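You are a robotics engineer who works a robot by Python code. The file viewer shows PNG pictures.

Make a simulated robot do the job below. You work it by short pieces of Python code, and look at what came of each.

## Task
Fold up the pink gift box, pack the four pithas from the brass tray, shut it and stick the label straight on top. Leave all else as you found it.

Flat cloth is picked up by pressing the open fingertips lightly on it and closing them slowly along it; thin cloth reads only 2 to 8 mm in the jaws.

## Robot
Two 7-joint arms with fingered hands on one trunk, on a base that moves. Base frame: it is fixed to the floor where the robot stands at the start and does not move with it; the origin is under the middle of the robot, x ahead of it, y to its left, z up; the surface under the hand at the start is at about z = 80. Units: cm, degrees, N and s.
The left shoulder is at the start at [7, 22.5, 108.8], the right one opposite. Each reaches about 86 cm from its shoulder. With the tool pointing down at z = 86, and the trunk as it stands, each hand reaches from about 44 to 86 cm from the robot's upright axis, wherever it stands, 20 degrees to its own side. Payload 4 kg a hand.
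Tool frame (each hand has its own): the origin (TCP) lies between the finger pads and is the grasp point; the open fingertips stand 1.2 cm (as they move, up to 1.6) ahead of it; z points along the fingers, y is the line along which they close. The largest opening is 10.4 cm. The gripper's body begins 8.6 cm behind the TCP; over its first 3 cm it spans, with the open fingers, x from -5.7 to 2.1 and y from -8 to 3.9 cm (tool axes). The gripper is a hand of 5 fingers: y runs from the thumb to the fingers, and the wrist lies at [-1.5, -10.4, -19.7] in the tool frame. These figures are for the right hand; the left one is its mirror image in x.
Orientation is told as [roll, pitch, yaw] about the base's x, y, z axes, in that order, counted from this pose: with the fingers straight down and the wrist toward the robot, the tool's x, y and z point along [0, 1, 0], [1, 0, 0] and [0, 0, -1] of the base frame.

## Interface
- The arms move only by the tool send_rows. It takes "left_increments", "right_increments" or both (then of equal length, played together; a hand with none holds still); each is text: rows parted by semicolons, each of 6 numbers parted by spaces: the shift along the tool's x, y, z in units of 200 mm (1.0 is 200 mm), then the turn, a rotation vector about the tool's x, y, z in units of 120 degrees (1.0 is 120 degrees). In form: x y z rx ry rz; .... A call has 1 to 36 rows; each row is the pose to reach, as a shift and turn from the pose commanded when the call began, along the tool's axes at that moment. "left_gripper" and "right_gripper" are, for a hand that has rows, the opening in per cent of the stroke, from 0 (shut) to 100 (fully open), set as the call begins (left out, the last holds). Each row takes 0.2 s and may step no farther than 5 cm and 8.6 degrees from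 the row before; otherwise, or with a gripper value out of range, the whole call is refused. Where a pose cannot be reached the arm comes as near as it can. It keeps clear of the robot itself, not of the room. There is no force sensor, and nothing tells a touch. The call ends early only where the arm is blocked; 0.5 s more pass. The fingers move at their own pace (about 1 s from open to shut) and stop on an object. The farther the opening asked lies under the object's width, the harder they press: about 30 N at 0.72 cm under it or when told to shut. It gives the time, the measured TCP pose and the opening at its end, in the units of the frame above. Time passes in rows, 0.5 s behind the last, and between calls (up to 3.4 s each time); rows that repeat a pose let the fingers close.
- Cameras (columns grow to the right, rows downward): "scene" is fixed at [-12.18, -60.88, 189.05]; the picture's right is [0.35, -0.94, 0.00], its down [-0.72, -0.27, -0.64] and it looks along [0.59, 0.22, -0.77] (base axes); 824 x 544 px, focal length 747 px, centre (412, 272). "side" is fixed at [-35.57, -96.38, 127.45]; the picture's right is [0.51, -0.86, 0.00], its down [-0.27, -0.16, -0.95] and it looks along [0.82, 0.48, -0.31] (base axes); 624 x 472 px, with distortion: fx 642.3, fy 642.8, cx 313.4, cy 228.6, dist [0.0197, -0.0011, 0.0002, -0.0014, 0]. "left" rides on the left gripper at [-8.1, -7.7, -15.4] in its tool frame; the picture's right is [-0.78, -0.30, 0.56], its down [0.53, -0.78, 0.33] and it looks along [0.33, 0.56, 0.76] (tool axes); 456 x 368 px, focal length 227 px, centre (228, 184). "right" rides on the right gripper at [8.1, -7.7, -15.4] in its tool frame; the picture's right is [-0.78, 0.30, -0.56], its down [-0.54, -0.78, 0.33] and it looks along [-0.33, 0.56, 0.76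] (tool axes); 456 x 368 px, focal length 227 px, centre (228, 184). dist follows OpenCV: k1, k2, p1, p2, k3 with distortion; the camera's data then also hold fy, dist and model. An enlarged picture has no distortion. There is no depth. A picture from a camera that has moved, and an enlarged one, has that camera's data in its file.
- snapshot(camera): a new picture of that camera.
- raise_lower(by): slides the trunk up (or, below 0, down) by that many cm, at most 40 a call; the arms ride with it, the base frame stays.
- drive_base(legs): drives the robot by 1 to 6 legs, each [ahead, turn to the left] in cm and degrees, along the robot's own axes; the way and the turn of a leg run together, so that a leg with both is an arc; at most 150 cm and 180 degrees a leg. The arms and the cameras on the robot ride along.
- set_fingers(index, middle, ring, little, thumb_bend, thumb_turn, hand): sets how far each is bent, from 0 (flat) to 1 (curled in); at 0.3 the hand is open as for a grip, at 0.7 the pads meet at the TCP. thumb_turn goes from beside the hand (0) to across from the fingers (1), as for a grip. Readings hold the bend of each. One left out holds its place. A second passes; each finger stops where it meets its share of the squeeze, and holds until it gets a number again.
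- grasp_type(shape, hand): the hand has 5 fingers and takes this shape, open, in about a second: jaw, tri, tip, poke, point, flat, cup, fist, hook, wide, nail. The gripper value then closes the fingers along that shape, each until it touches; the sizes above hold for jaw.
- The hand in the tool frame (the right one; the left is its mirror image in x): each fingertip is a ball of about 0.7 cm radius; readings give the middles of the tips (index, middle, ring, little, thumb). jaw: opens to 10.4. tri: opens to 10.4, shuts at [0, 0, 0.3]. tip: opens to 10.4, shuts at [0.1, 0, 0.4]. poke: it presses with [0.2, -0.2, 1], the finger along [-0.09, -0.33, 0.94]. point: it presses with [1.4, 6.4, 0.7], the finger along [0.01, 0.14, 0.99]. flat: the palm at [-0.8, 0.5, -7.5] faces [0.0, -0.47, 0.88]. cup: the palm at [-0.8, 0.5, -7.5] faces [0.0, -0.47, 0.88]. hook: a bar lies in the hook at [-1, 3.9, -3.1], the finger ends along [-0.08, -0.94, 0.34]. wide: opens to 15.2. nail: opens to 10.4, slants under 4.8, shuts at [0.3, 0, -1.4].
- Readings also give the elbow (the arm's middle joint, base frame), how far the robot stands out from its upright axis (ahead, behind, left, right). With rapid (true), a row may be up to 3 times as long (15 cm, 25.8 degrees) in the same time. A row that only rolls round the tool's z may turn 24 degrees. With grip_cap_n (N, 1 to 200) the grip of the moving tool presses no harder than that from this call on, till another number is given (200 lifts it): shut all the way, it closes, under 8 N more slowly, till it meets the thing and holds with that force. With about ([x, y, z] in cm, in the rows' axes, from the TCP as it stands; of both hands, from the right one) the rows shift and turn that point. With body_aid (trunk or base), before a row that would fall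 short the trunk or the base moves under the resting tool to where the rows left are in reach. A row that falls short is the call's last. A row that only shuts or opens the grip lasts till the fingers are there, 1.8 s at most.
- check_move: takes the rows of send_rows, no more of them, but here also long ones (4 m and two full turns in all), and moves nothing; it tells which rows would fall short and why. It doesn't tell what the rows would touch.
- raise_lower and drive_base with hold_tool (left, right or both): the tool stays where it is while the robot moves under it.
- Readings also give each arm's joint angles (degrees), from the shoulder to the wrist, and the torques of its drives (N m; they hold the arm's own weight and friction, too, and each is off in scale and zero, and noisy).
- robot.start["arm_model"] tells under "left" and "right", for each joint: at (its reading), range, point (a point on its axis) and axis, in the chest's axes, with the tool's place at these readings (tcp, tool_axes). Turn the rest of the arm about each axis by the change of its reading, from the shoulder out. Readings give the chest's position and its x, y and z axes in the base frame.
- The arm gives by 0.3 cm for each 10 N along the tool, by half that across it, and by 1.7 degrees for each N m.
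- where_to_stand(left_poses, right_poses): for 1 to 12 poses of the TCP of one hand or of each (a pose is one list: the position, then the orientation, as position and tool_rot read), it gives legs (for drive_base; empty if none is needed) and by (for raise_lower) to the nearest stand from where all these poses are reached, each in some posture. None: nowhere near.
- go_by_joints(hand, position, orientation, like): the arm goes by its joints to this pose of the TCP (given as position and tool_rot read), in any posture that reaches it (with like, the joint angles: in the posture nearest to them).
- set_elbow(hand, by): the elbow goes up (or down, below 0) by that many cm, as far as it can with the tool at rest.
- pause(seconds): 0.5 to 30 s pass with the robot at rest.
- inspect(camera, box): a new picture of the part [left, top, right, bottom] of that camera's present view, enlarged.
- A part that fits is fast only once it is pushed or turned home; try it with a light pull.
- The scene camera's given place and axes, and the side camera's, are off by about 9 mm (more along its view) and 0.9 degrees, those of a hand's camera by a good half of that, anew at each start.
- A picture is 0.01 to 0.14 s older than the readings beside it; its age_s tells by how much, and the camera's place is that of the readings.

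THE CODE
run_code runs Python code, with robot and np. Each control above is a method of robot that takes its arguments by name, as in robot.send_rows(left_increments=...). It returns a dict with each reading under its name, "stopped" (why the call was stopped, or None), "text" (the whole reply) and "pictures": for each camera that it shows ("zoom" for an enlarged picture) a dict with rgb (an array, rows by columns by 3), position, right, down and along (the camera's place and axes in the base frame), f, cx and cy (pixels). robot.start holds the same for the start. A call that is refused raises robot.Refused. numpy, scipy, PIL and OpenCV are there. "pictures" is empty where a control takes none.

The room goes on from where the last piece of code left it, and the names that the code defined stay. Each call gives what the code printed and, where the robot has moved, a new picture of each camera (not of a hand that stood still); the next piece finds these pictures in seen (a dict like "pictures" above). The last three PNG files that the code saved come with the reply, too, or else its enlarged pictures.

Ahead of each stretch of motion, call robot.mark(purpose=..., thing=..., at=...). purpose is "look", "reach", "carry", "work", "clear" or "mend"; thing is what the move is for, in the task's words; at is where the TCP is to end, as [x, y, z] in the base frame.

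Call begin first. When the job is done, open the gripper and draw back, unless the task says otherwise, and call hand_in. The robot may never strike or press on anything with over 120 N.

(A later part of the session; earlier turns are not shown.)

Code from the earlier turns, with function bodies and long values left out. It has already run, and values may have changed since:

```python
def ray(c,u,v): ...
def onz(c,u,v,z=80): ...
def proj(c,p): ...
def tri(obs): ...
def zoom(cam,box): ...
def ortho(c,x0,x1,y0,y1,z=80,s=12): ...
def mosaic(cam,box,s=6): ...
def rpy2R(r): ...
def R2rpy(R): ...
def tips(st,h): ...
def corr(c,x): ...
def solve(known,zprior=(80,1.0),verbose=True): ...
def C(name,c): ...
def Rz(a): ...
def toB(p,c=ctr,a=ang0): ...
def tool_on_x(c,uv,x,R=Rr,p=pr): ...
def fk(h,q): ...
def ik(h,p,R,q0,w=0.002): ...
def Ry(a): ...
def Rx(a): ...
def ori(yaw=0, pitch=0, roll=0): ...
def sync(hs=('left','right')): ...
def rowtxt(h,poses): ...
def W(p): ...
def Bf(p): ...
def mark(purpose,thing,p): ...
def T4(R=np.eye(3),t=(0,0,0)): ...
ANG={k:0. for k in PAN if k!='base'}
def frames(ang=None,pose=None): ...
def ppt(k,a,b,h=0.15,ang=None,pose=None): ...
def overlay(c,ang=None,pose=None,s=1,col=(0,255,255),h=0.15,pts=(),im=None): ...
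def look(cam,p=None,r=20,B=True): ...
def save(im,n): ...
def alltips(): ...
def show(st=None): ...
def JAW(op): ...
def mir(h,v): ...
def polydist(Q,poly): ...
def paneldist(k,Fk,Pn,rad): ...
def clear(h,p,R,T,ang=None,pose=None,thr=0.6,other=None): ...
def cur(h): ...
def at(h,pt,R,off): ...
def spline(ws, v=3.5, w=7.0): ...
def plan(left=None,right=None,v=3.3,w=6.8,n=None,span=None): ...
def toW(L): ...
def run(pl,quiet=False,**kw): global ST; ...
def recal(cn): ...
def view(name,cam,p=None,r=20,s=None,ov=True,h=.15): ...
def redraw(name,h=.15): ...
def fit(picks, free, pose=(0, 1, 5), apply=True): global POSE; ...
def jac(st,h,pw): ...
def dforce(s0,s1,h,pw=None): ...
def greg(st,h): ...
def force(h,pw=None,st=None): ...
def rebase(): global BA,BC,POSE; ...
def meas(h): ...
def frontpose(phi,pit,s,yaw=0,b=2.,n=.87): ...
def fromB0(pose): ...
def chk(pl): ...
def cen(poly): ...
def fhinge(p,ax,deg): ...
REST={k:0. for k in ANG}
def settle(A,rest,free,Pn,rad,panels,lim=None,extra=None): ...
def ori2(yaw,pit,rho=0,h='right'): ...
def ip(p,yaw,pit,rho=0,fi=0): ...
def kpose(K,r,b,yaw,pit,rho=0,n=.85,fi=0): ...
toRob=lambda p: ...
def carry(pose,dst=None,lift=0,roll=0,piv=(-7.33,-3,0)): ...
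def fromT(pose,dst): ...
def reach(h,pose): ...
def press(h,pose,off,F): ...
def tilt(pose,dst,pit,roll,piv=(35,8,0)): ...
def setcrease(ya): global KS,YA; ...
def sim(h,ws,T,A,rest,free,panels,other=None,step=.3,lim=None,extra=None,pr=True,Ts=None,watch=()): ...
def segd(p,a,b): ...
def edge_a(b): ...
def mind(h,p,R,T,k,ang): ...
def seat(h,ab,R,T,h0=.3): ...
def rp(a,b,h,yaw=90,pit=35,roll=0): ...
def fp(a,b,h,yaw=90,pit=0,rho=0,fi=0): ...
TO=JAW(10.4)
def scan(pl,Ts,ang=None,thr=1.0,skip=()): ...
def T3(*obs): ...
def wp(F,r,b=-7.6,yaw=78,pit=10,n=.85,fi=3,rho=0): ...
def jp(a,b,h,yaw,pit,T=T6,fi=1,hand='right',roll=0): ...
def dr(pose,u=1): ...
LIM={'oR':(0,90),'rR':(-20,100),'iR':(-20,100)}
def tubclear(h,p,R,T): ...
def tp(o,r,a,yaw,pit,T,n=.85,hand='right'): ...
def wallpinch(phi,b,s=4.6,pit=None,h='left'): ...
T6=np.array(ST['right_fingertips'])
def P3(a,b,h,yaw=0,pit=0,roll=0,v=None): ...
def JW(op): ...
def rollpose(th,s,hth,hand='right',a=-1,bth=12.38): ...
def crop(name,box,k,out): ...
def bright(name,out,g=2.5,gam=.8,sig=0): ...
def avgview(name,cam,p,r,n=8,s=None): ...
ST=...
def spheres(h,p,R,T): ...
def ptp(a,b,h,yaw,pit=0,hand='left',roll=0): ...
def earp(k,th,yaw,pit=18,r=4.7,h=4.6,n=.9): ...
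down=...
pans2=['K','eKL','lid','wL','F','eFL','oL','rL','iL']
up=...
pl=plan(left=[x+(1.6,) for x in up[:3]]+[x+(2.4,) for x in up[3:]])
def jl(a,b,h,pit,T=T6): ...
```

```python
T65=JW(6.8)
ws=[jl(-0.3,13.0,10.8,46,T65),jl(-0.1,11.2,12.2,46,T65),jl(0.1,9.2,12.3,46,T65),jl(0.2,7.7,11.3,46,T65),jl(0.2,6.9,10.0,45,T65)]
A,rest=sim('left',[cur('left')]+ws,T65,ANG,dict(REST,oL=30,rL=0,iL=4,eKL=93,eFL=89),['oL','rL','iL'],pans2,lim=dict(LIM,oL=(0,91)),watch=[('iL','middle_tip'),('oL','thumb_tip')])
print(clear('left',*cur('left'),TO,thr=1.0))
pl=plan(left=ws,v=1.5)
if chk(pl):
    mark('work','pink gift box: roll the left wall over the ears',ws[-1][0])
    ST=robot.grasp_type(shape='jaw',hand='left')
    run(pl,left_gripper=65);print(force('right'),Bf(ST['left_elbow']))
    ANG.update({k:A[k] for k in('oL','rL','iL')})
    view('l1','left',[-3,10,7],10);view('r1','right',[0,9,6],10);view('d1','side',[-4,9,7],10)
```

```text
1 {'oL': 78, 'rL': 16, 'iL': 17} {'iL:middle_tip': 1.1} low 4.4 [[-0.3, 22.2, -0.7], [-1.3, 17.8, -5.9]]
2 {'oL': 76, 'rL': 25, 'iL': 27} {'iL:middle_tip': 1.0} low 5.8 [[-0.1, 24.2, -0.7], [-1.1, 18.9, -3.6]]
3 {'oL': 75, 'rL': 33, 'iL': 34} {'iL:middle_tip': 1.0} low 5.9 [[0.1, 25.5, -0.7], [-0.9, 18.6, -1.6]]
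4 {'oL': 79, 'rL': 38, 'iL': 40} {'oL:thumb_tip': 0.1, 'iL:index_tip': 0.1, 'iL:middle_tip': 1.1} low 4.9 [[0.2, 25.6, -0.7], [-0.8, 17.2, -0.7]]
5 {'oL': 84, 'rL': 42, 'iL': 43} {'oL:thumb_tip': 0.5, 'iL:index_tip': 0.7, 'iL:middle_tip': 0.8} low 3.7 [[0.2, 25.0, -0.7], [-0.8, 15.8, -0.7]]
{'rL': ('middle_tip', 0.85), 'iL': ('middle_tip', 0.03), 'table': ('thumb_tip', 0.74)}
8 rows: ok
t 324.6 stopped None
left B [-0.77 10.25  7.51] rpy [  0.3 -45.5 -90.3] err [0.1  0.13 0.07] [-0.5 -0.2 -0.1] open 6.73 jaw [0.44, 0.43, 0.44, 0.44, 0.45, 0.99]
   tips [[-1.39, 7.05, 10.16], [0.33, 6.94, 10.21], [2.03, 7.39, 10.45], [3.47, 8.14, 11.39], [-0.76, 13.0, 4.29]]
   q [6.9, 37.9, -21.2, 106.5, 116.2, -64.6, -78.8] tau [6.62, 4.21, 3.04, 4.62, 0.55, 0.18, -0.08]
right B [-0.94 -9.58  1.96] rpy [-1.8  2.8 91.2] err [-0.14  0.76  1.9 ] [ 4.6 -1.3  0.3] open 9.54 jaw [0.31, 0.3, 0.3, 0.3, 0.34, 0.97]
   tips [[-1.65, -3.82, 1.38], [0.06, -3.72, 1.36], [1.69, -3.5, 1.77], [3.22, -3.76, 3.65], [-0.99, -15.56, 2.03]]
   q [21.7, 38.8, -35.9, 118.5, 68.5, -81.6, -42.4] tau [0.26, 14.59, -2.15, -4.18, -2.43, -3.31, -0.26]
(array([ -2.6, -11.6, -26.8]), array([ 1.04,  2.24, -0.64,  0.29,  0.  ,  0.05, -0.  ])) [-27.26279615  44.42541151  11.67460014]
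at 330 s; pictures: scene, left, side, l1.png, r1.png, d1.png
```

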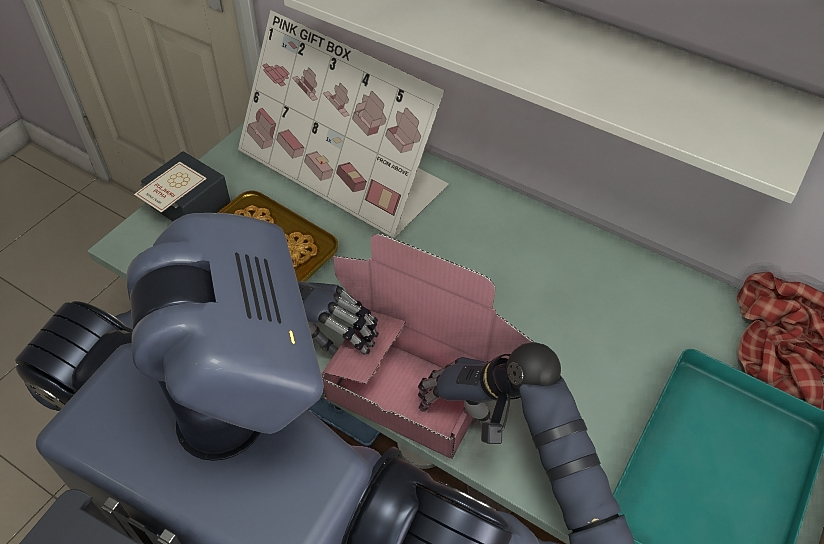

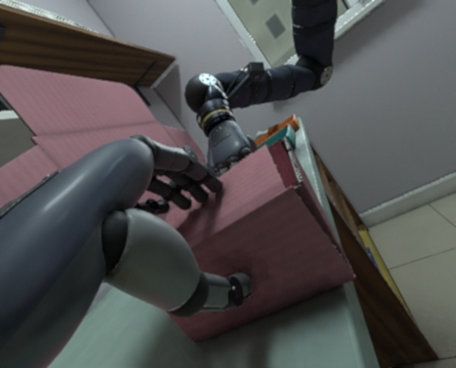

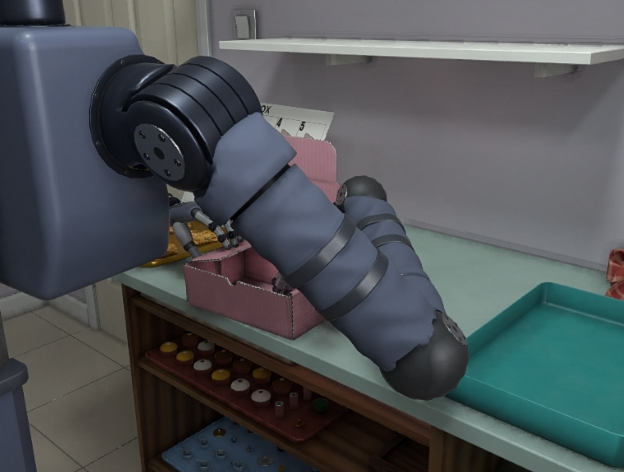

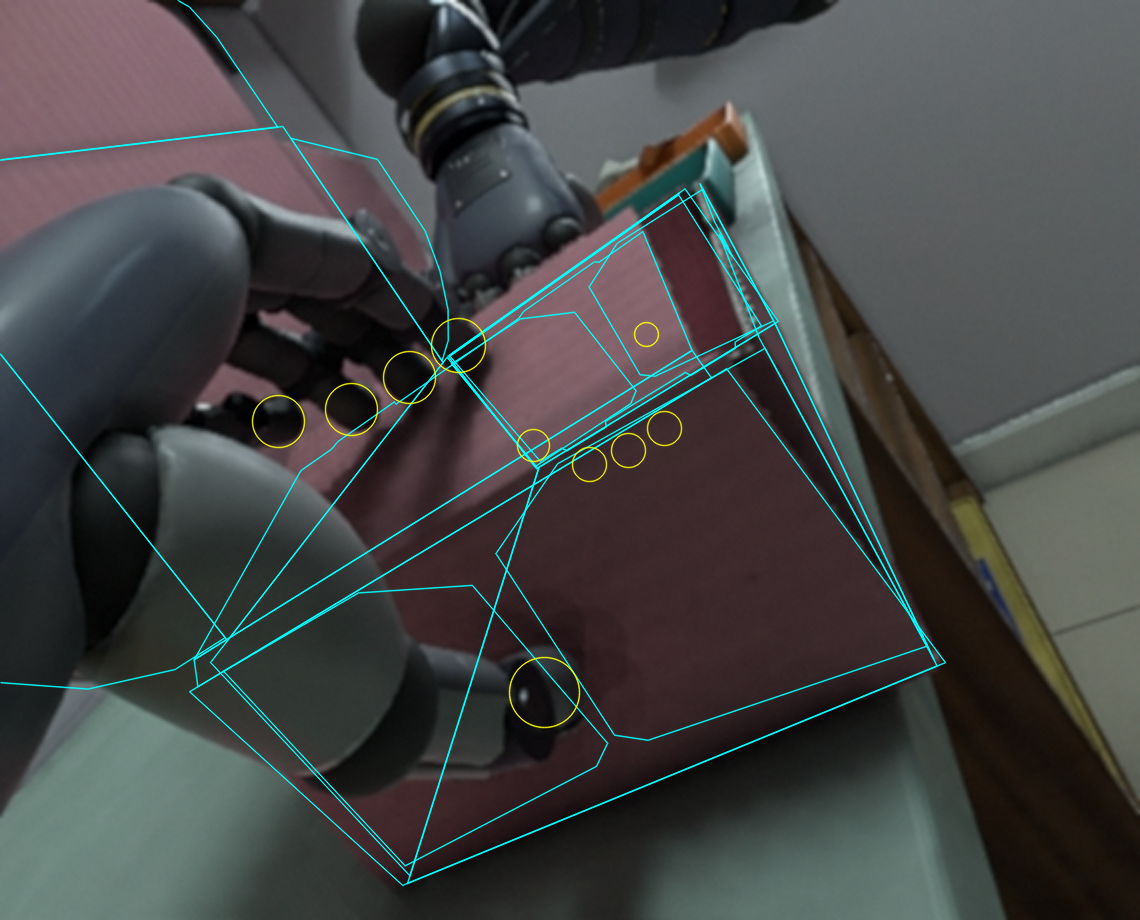

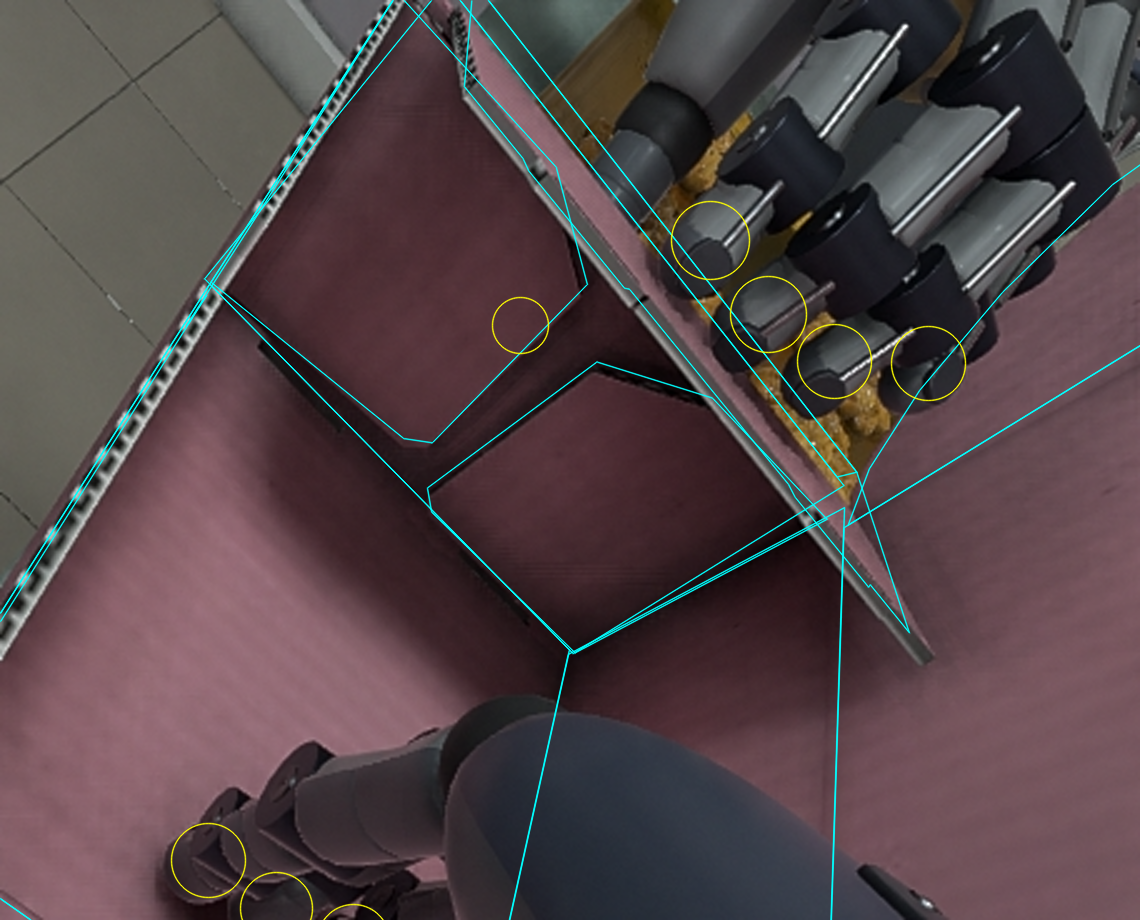

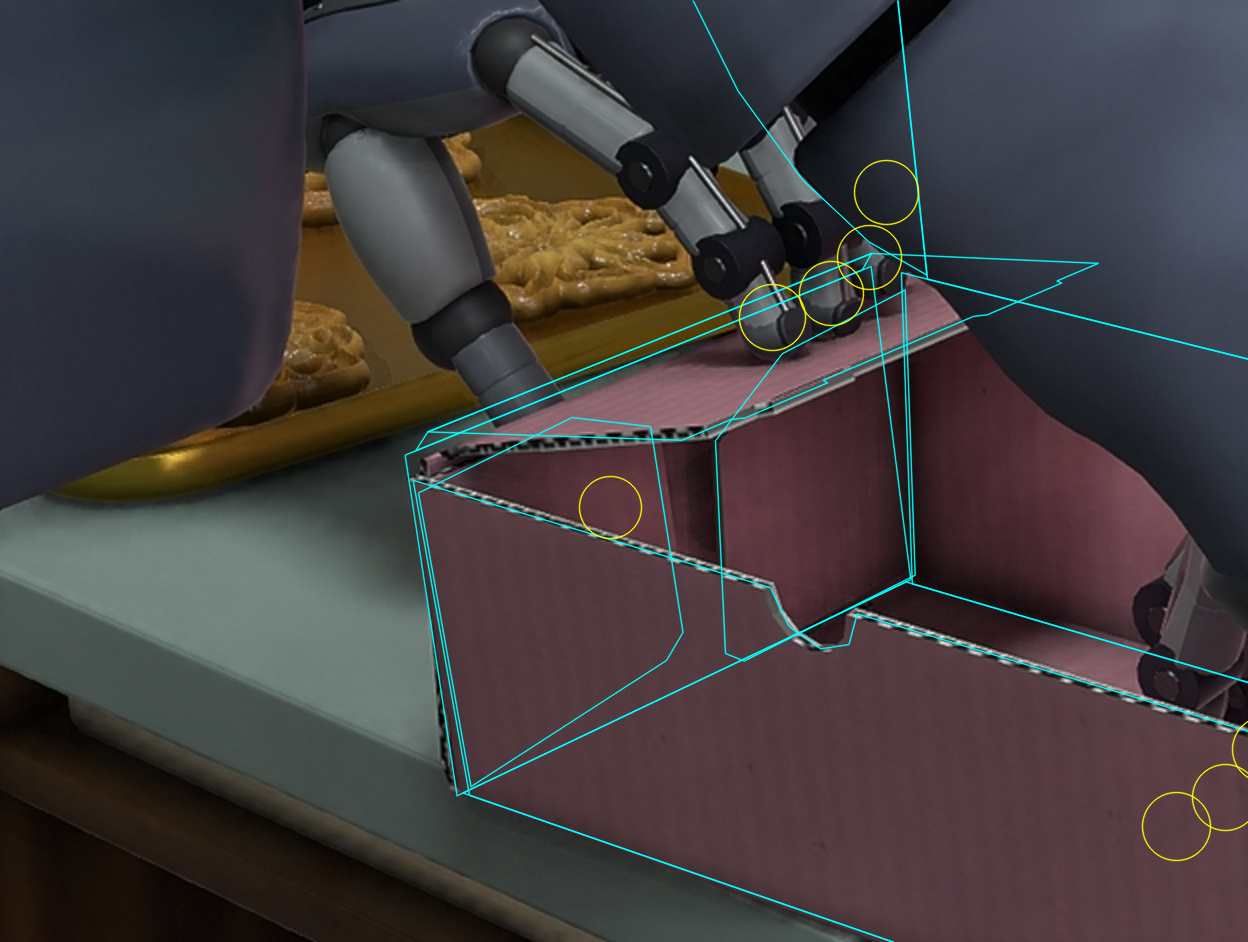

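```python
a_=-.7
p1=[rollpose(t,s,h,'left',a=a_,bth=12.5)[0] for t,s,h in((183,4.5,3.7),(195,4.6,3.6),(207,4.6,3.5))]
p2=[rollpose(t,s,h,'left',a=a_,bth=12.45)[0] for t,s,h in((219,4.7,3.4),(230,4.8,3.3),(238,4.9,3.2))]
p3=[P3(a_,10.5,4.0,-90,9),P3(a_,10.9,3.7,-90,4),P3(a_,11.15,3.5,-90,1),P3(a_,11.25,3.4,-90,0),P3(a_,11.25,3.4,-90,0)]
print([ (x[0].round(1),R2rpy(x[1]).round(0)[1]) for x in p1+p2])
if chk({'left':p1+p2+p3}):
    mark('work','pink gift box: roll the left inner wall down',p3[-1][0])
    ok=run({'left':p1},quiet=True,left_gripper=51) and run({'left':p2},quiet=True,left_gripper=31) and run({'left':p3},left_gripper=0,grip_cap_n=8)
    ANG.update(oL=90,rL=65,iL=115,eKL=90,eFL=90)
    view('l1','left',[-4,11,6],7);view('r1','right',[0,10,4],9,ov=False);view('d1','side',[-4,10,6],8,ov=False)
```

```text
[(array([-0.8,  9.8,  6.5]), np.float64(-41.0)), (array([-0.8,  9.7,  6. ]), np.float64(-35.0)), (array([-0.8,  9.8,  5.5]), np.float64(-29.0)), (array([-0.8,  9.8,  5. ]), np.float64(-23.0)), (array([-0.7, 10. ,  4.6]), np.float64(-18.0)), (array([-0.7, 10.2,  4.2]), np.float64(-14.0))]
11 rows: ok
t 336.4 stopped None
left B [-0.6  10.89  3.69] rpy [  0.6  -0.5 -90.1] err [ 0.1  -0.36  0.29] [-0.5 -0.6 -0.1] open 2.8 jaw [0.6, 0.59, 0.59, 0.63, 0.61, 1.0]
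   tips [[-1.2, 8.83, 3.29], [0.5, 8.65, 3.44], [1.97, 8.66, 3.7], [3.66, 8.91, 5.02], [-0.68, 12.35, 3.55]]
   q [29.6, 40.3, -44.1, 118.1, 72.9, -75.4, -36.3] tau [7.81, 4.92, 2.76, 1.47, -0.49, -1.01, -0.12]
right B [-0.98 -9.73  1.73] rpy [-1.7  2.8 91.1] err [-0.18  0.62  1.67] [ 4.6 -1.2  0.2] open 9.59 jaw [0.31, 0.3, 0.3, 0.3, 0.34, 0.97]
   tips [[-1.68, -3.96, 1.15], [0.09, -3.72, 1.06], [1.65, -3.65, 1.53], [3.19, -3.91, 3.41], [-1.05, -15.7, 1.8]]
   q [21.7, 38.8, -35.9, 118.5, 68.5, -81.5, -42.4] tau [-0.31, 15.99, -2.08, -4.2, -2.37, -3.23, -0.36]
at 342 s; pictures: scene, left, side, l1.png, r1.png, d1.png
```

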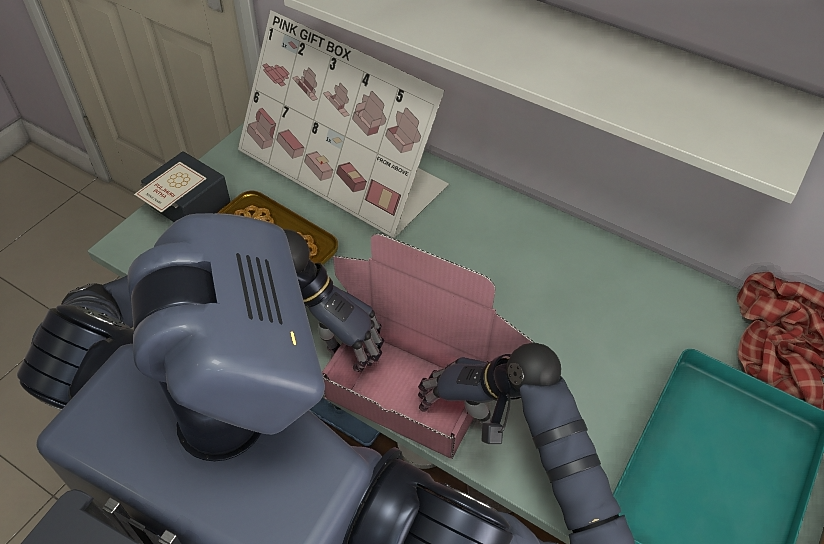

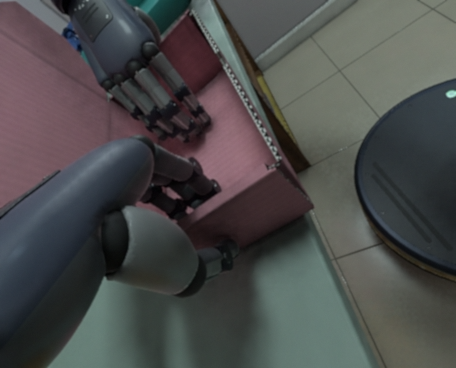

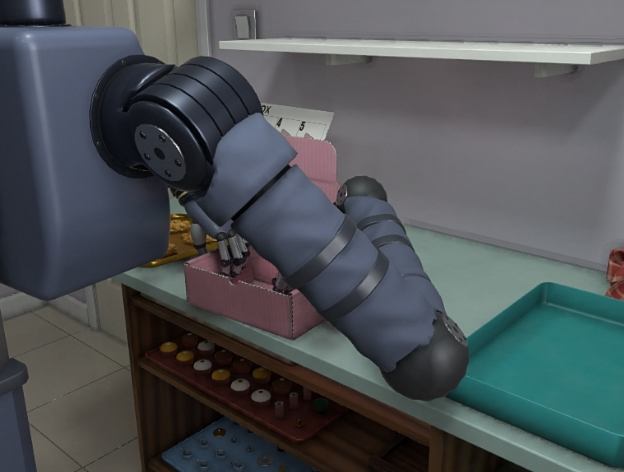

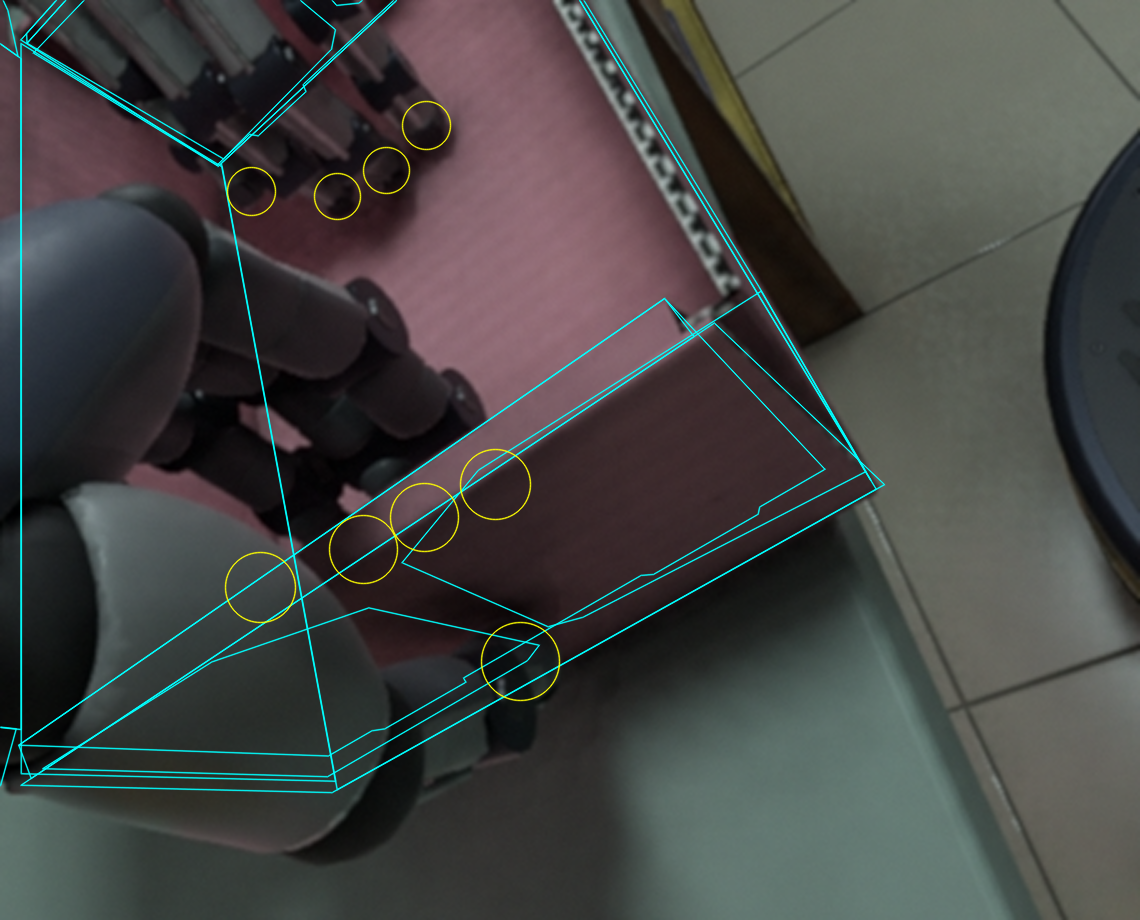

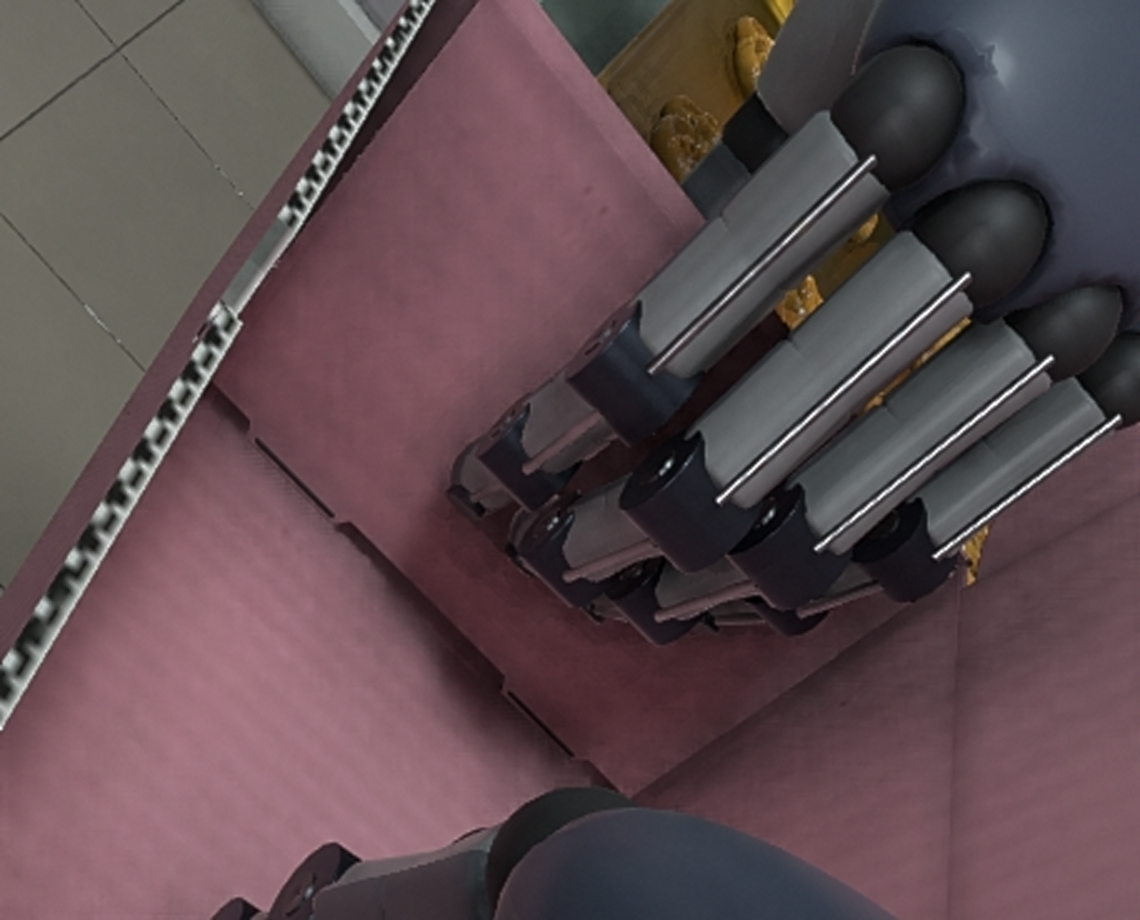

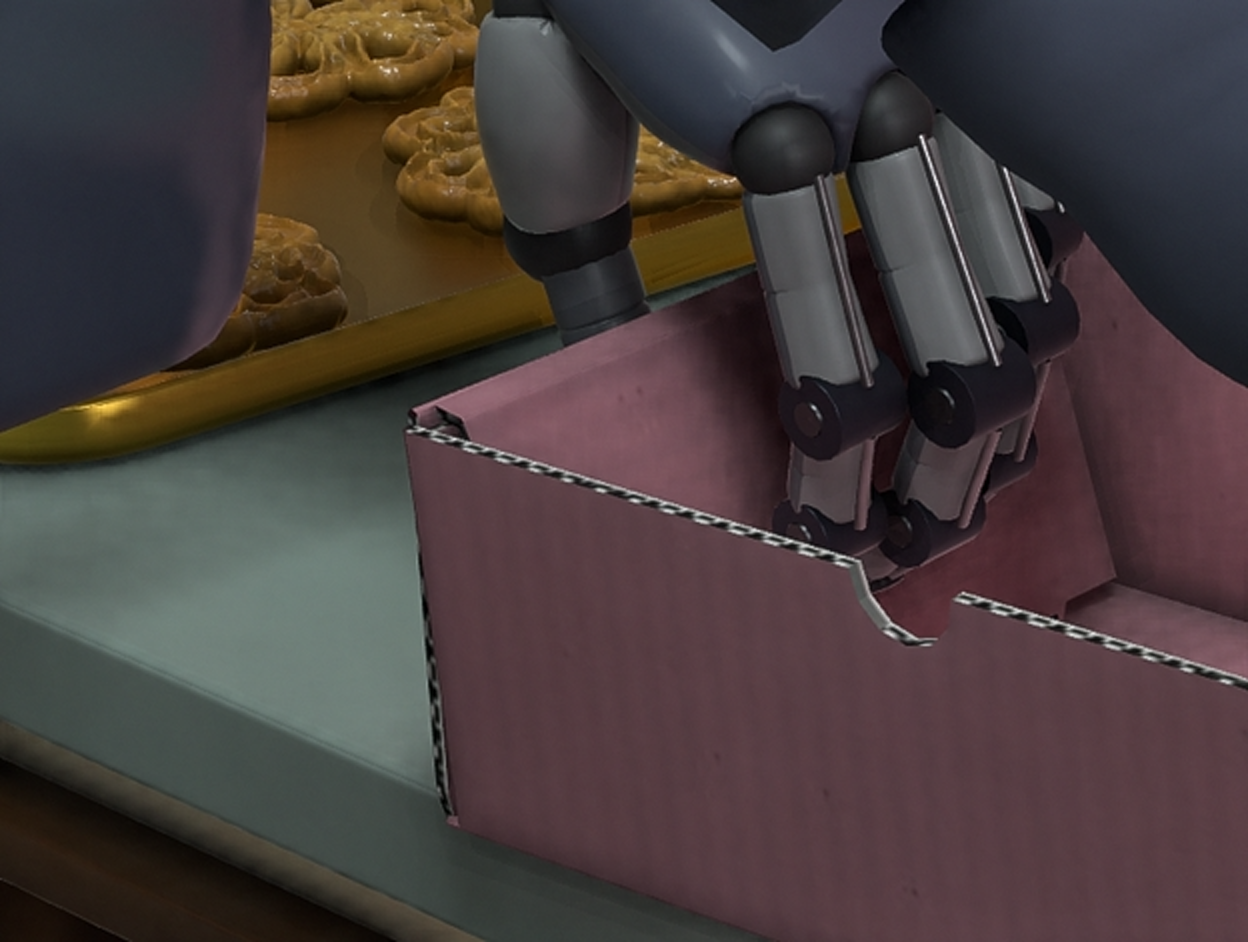

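```python
s=robot.snapshot(camera='right');print({k:v for k,v in s.items() if k.startswith('left') or k=='time_s'})
view('r1','right',[-1,10,1],5,ov=False);bright('r1','r1b',1.8,1)
view('d1','side',[-6,11,7],3,ov=False)
```

```text
{}
at 347 s; pictures: r1.png, r1b.png, d1.png
```

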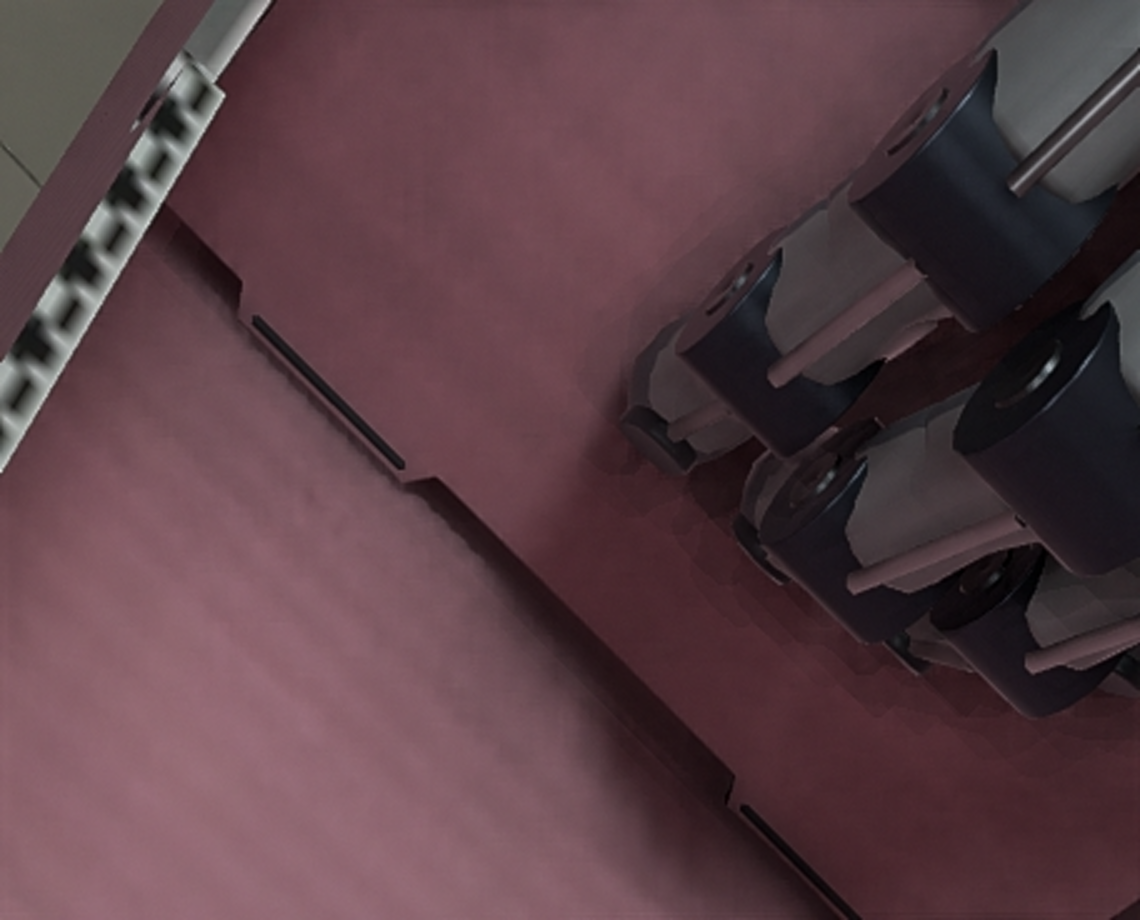

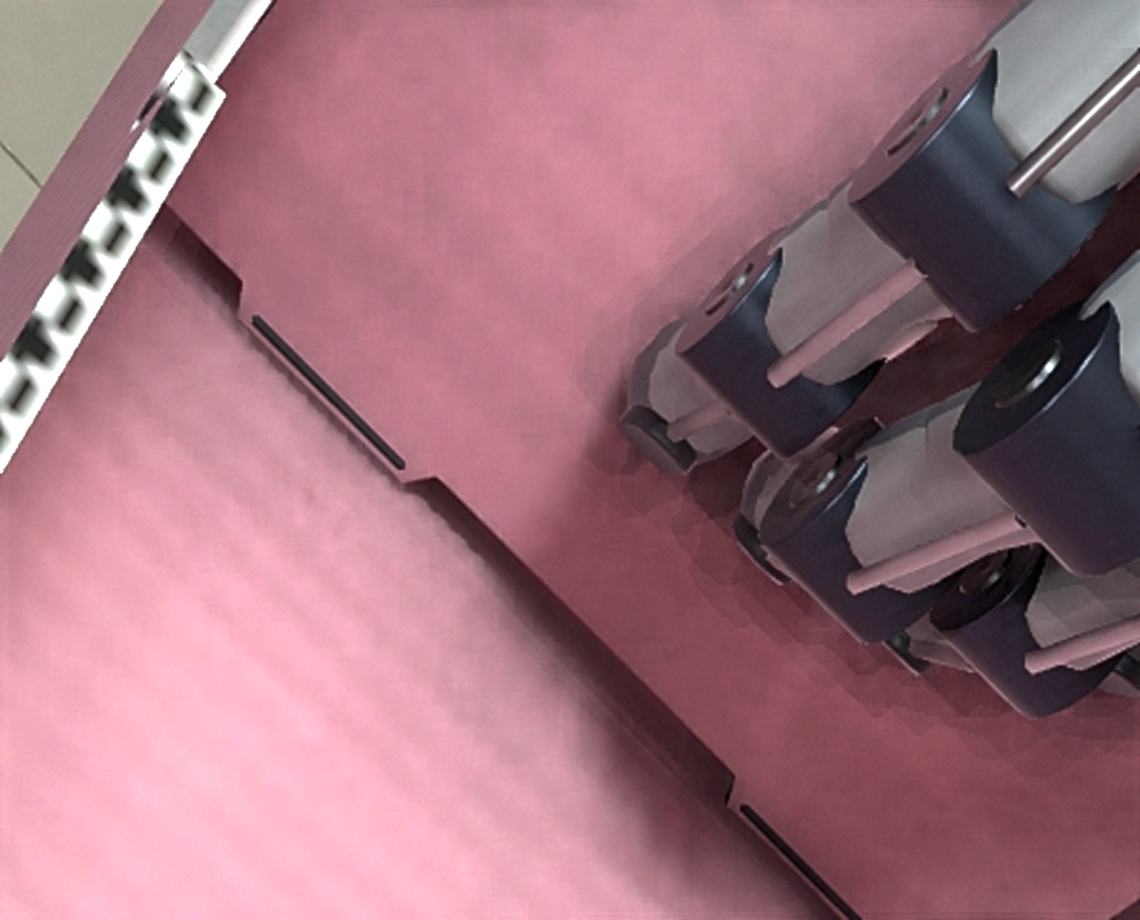

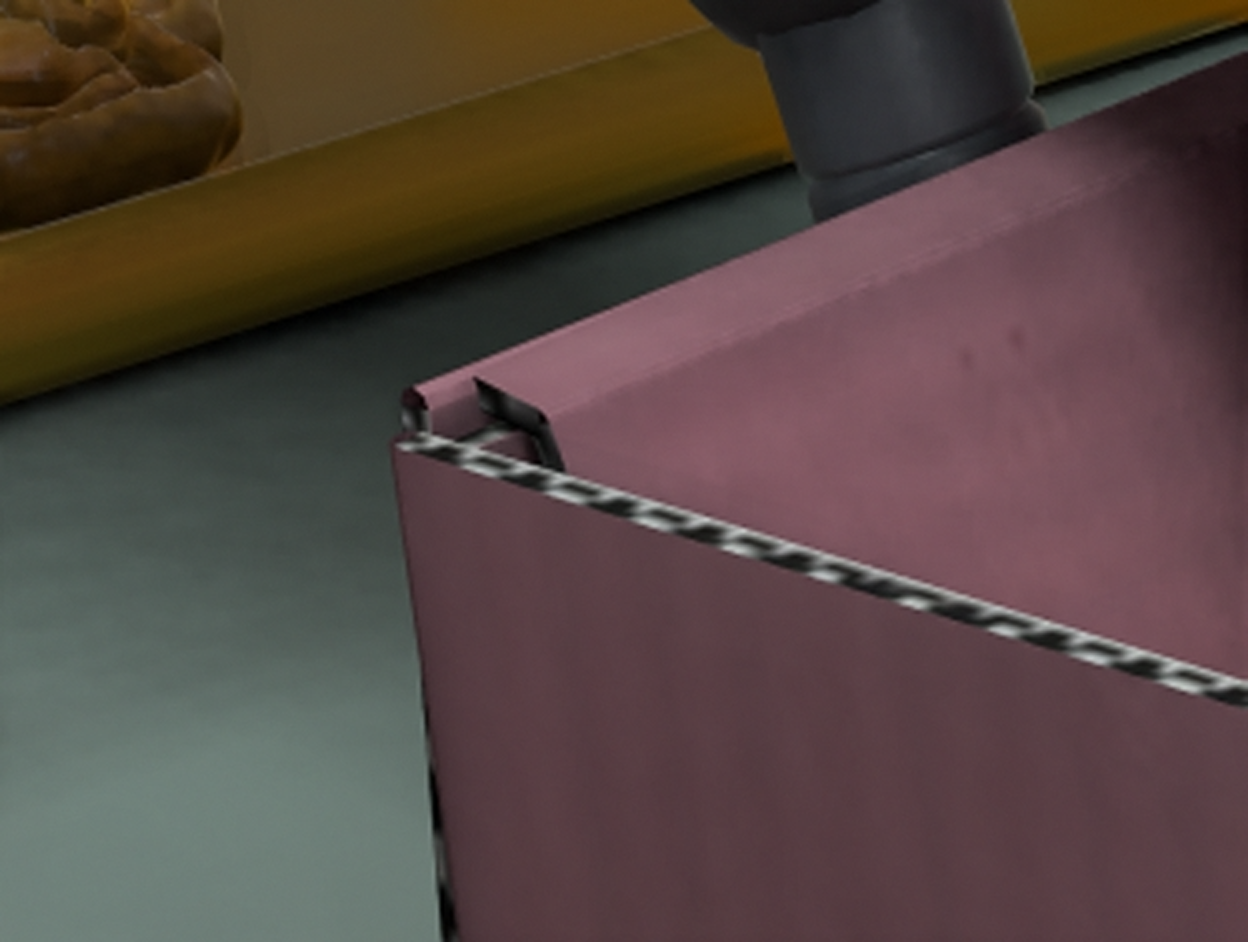

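```python
p4=[P3(a_,11.1,3.75,-90,0),P3(a_,11.15,3.9,-90,-1),P3(a_,11.25,3.9,-90,-2),P3(a_,11.3,3.8,-90,-3),P3(a_,11.3,3.7,-90,-3),P3(a_,11.3,3.6,-90,-3)]
if chk({'left':p4}):
    mark('work','pink gift box: press the left inner wall out against the ears',p4[-1][0])
    run({'left':p4},left_gripper=0,grip_cap_n=18)
    view('r1','right',[-1,10.5,2],6,ov=False);bright('r1','r1',1.8,1)
    view('d1','side',[-6,11,7],3,ov=False);view('l1','left',[-5,11,6],5,ov=False)
```

```text
6 rows: ok
t 351.1 stopped None
left B [-0.75 10.93  3.74] rpy [  0.    2.3 -90.1] err [-0.05 -0.37  0.14] [-0.7  0.  -0.1] open 2.4 jaw [0.62, 0.62, 0.62, 0.64, 0.63, 1.0]
   tips [[-1.32, 9.02, 3.42], [0.38, 9.02, 3.47], [2.03, 9.02, 3.71], [3.46, 9.14, 4.85], [-0.76, 12.26, 3.63]]
   q [31.6, 39.2, -45.7, 118.1, 71.2, -78.2, -33.8] tau [7.95, 4.49, 3.29, 1.77, -0.49, -0.76, -0.16]
right B [-1.02 -9.62  1.84] rpy [-1.8  2.8 91.3] err [-0.23  0.72  1.78] [ 4.6 -1.3  0.4] open 9.59 jaw [0.31, 0.3, 0.3, 0.3, 0.34, 0.97]
   tips [[-1.74, -3.86, 1.26], [-0.04, -3.73, 1.24], [1.59, -3.53, 1.65], [3.13, -3.79, 3.53], [-1.07, -15.6, 1.91]]
   q [21.7, 38.8, -35.9, 118.5, 68.5, -81.6, -42.4] tau [-0.11, 16.28, -1.99, -4.47, -2.53, -3.39, -0.34]
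at 357 s; pictures: scene, left, side, r1.png, d1.png, l1.png
```

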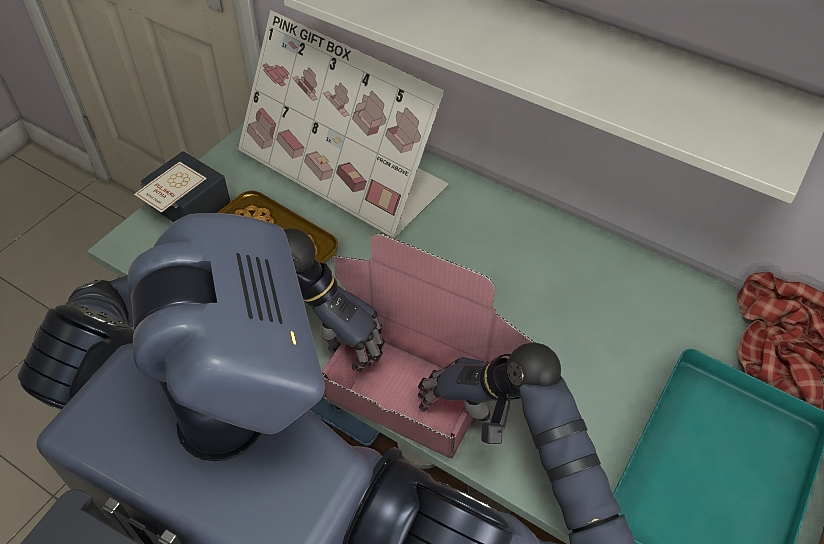

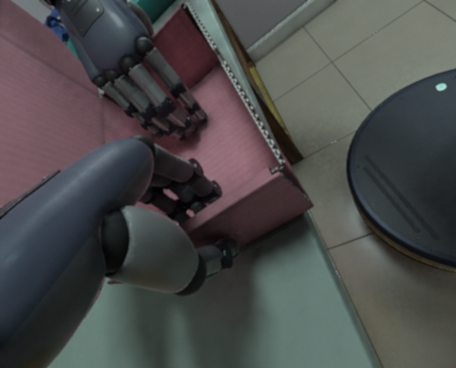

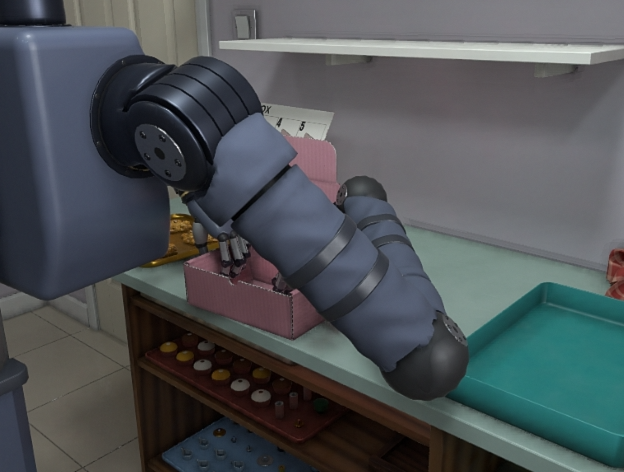

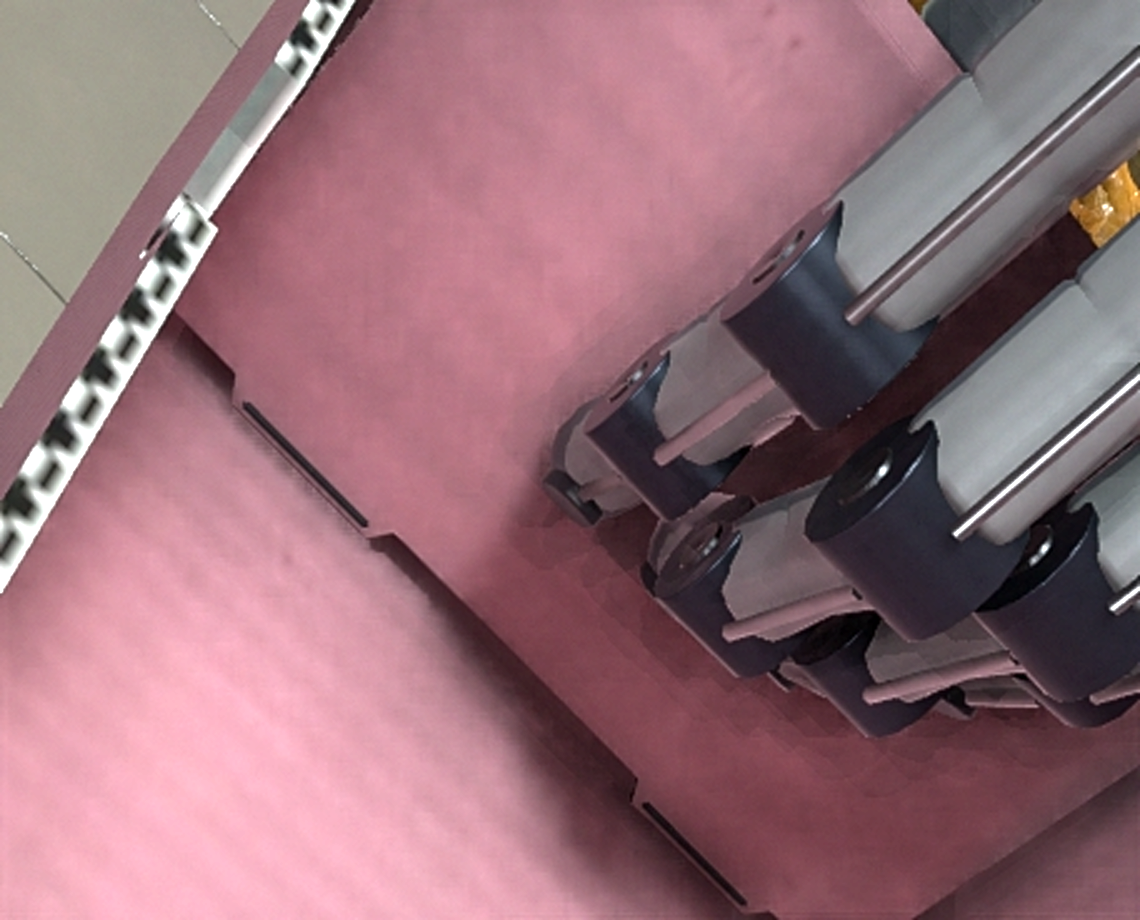

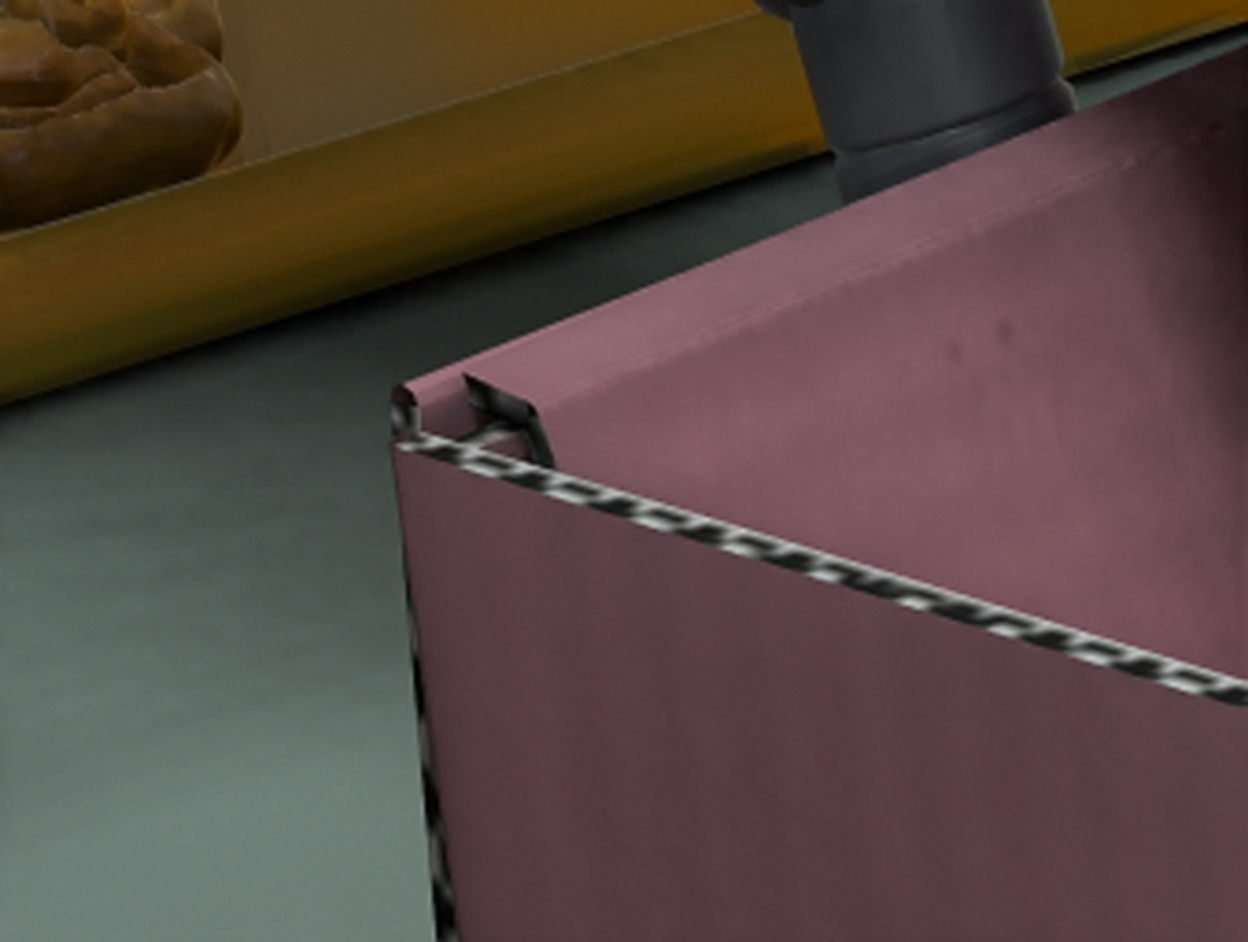

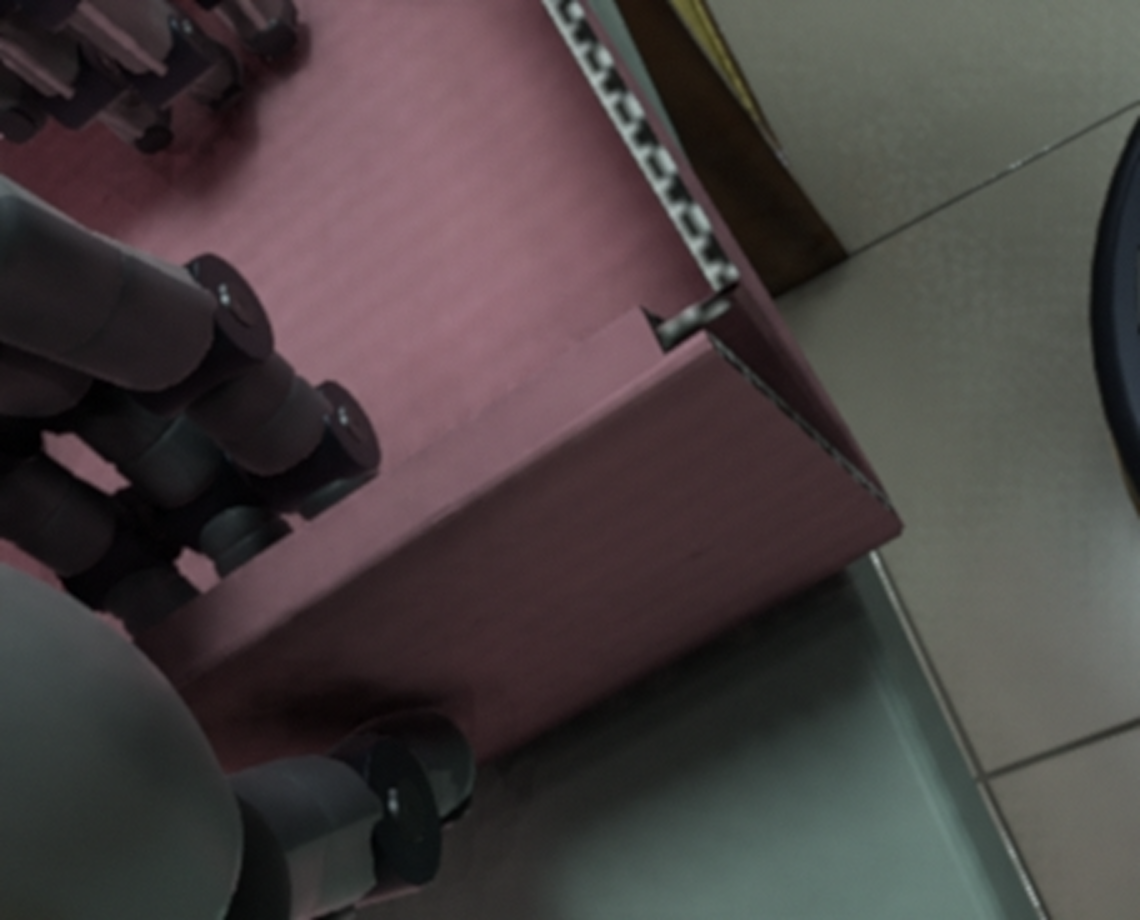

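```python
p5=[P3(a_,11.4,3.75,-90,-3),P3(a_,11.55,3.95,-90,-3),P3(a_,11.7,4.15,-90,-3),P3(a_,11.75,4.25,-90,-3),P3(a_,11.7,4.25,-90,-3),P3(a_,11.5,4.15,-90,-3)]
if chk({'left':p5}):
    mark('work','pink gift box: press the left inner wall out against the ears',p5[-1][0])
    run({'left':p5},left_gripper=0,grip_cap_n=30)
    view('r1','right',[-1,10.5,2],6,ov=False);bright('r1','r1',1.8,1)
    view('d1','side',[-6,11,7],3,ov=False);view('l1','left',[-5,11,6],5,ov=False)
```

```text
6 rows: ok
t 360.9 stopped None
left B [-0.71 11.59  3.93] rpy [  0.1   2.8 -89.9] err [-0.01  0.09 -0.22] [-0.2 -0.1  0.1] open 1.22 jaw [0.7, 0.68, 0.67, 0.68, 0.67, 1.0]
   tips [[-1.18, 10.6, 3.7], [0.35, 10.45, 3.73], [2.04, 10.35, 3.96], [3.66, 10.4, 5.05], [-0.82, 12.43, 3.87]]
   q [31.6, 39.9, -45.5, 118.5, 71.3, -78.5, -33.7] tau [11.87, 2.46, 6.53, 4.67, 0.2, 1.06, -0.09]
right B [-1.   -9.59  1.87] rpy [-1.8  2.9 91.3] err [-0.2   0.76  1.81] [ 4.5 -1.3  0.4] open 9.59 jaw [0.31, 0.3, 0.3, 0.3, 0.34, 0.97]
   tips [[-1.72, -3.82, 1.28], [-0.02, -3.7, 1.26], [1.62, -3.5, 1.67], [3.15, -3.75, 3.55], [-1.04, -15.56, 1.95]]
   q [21.7, 38.8, -35.9, 118.5, 68.6, -81.6, -42.4] tau [-0.67, 15.73, -2.19, -4.27, -2.43, -3.34, -0.29]
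at 367 s; pictures: scene, left, side, r1.png, d1.png, l1.png
```

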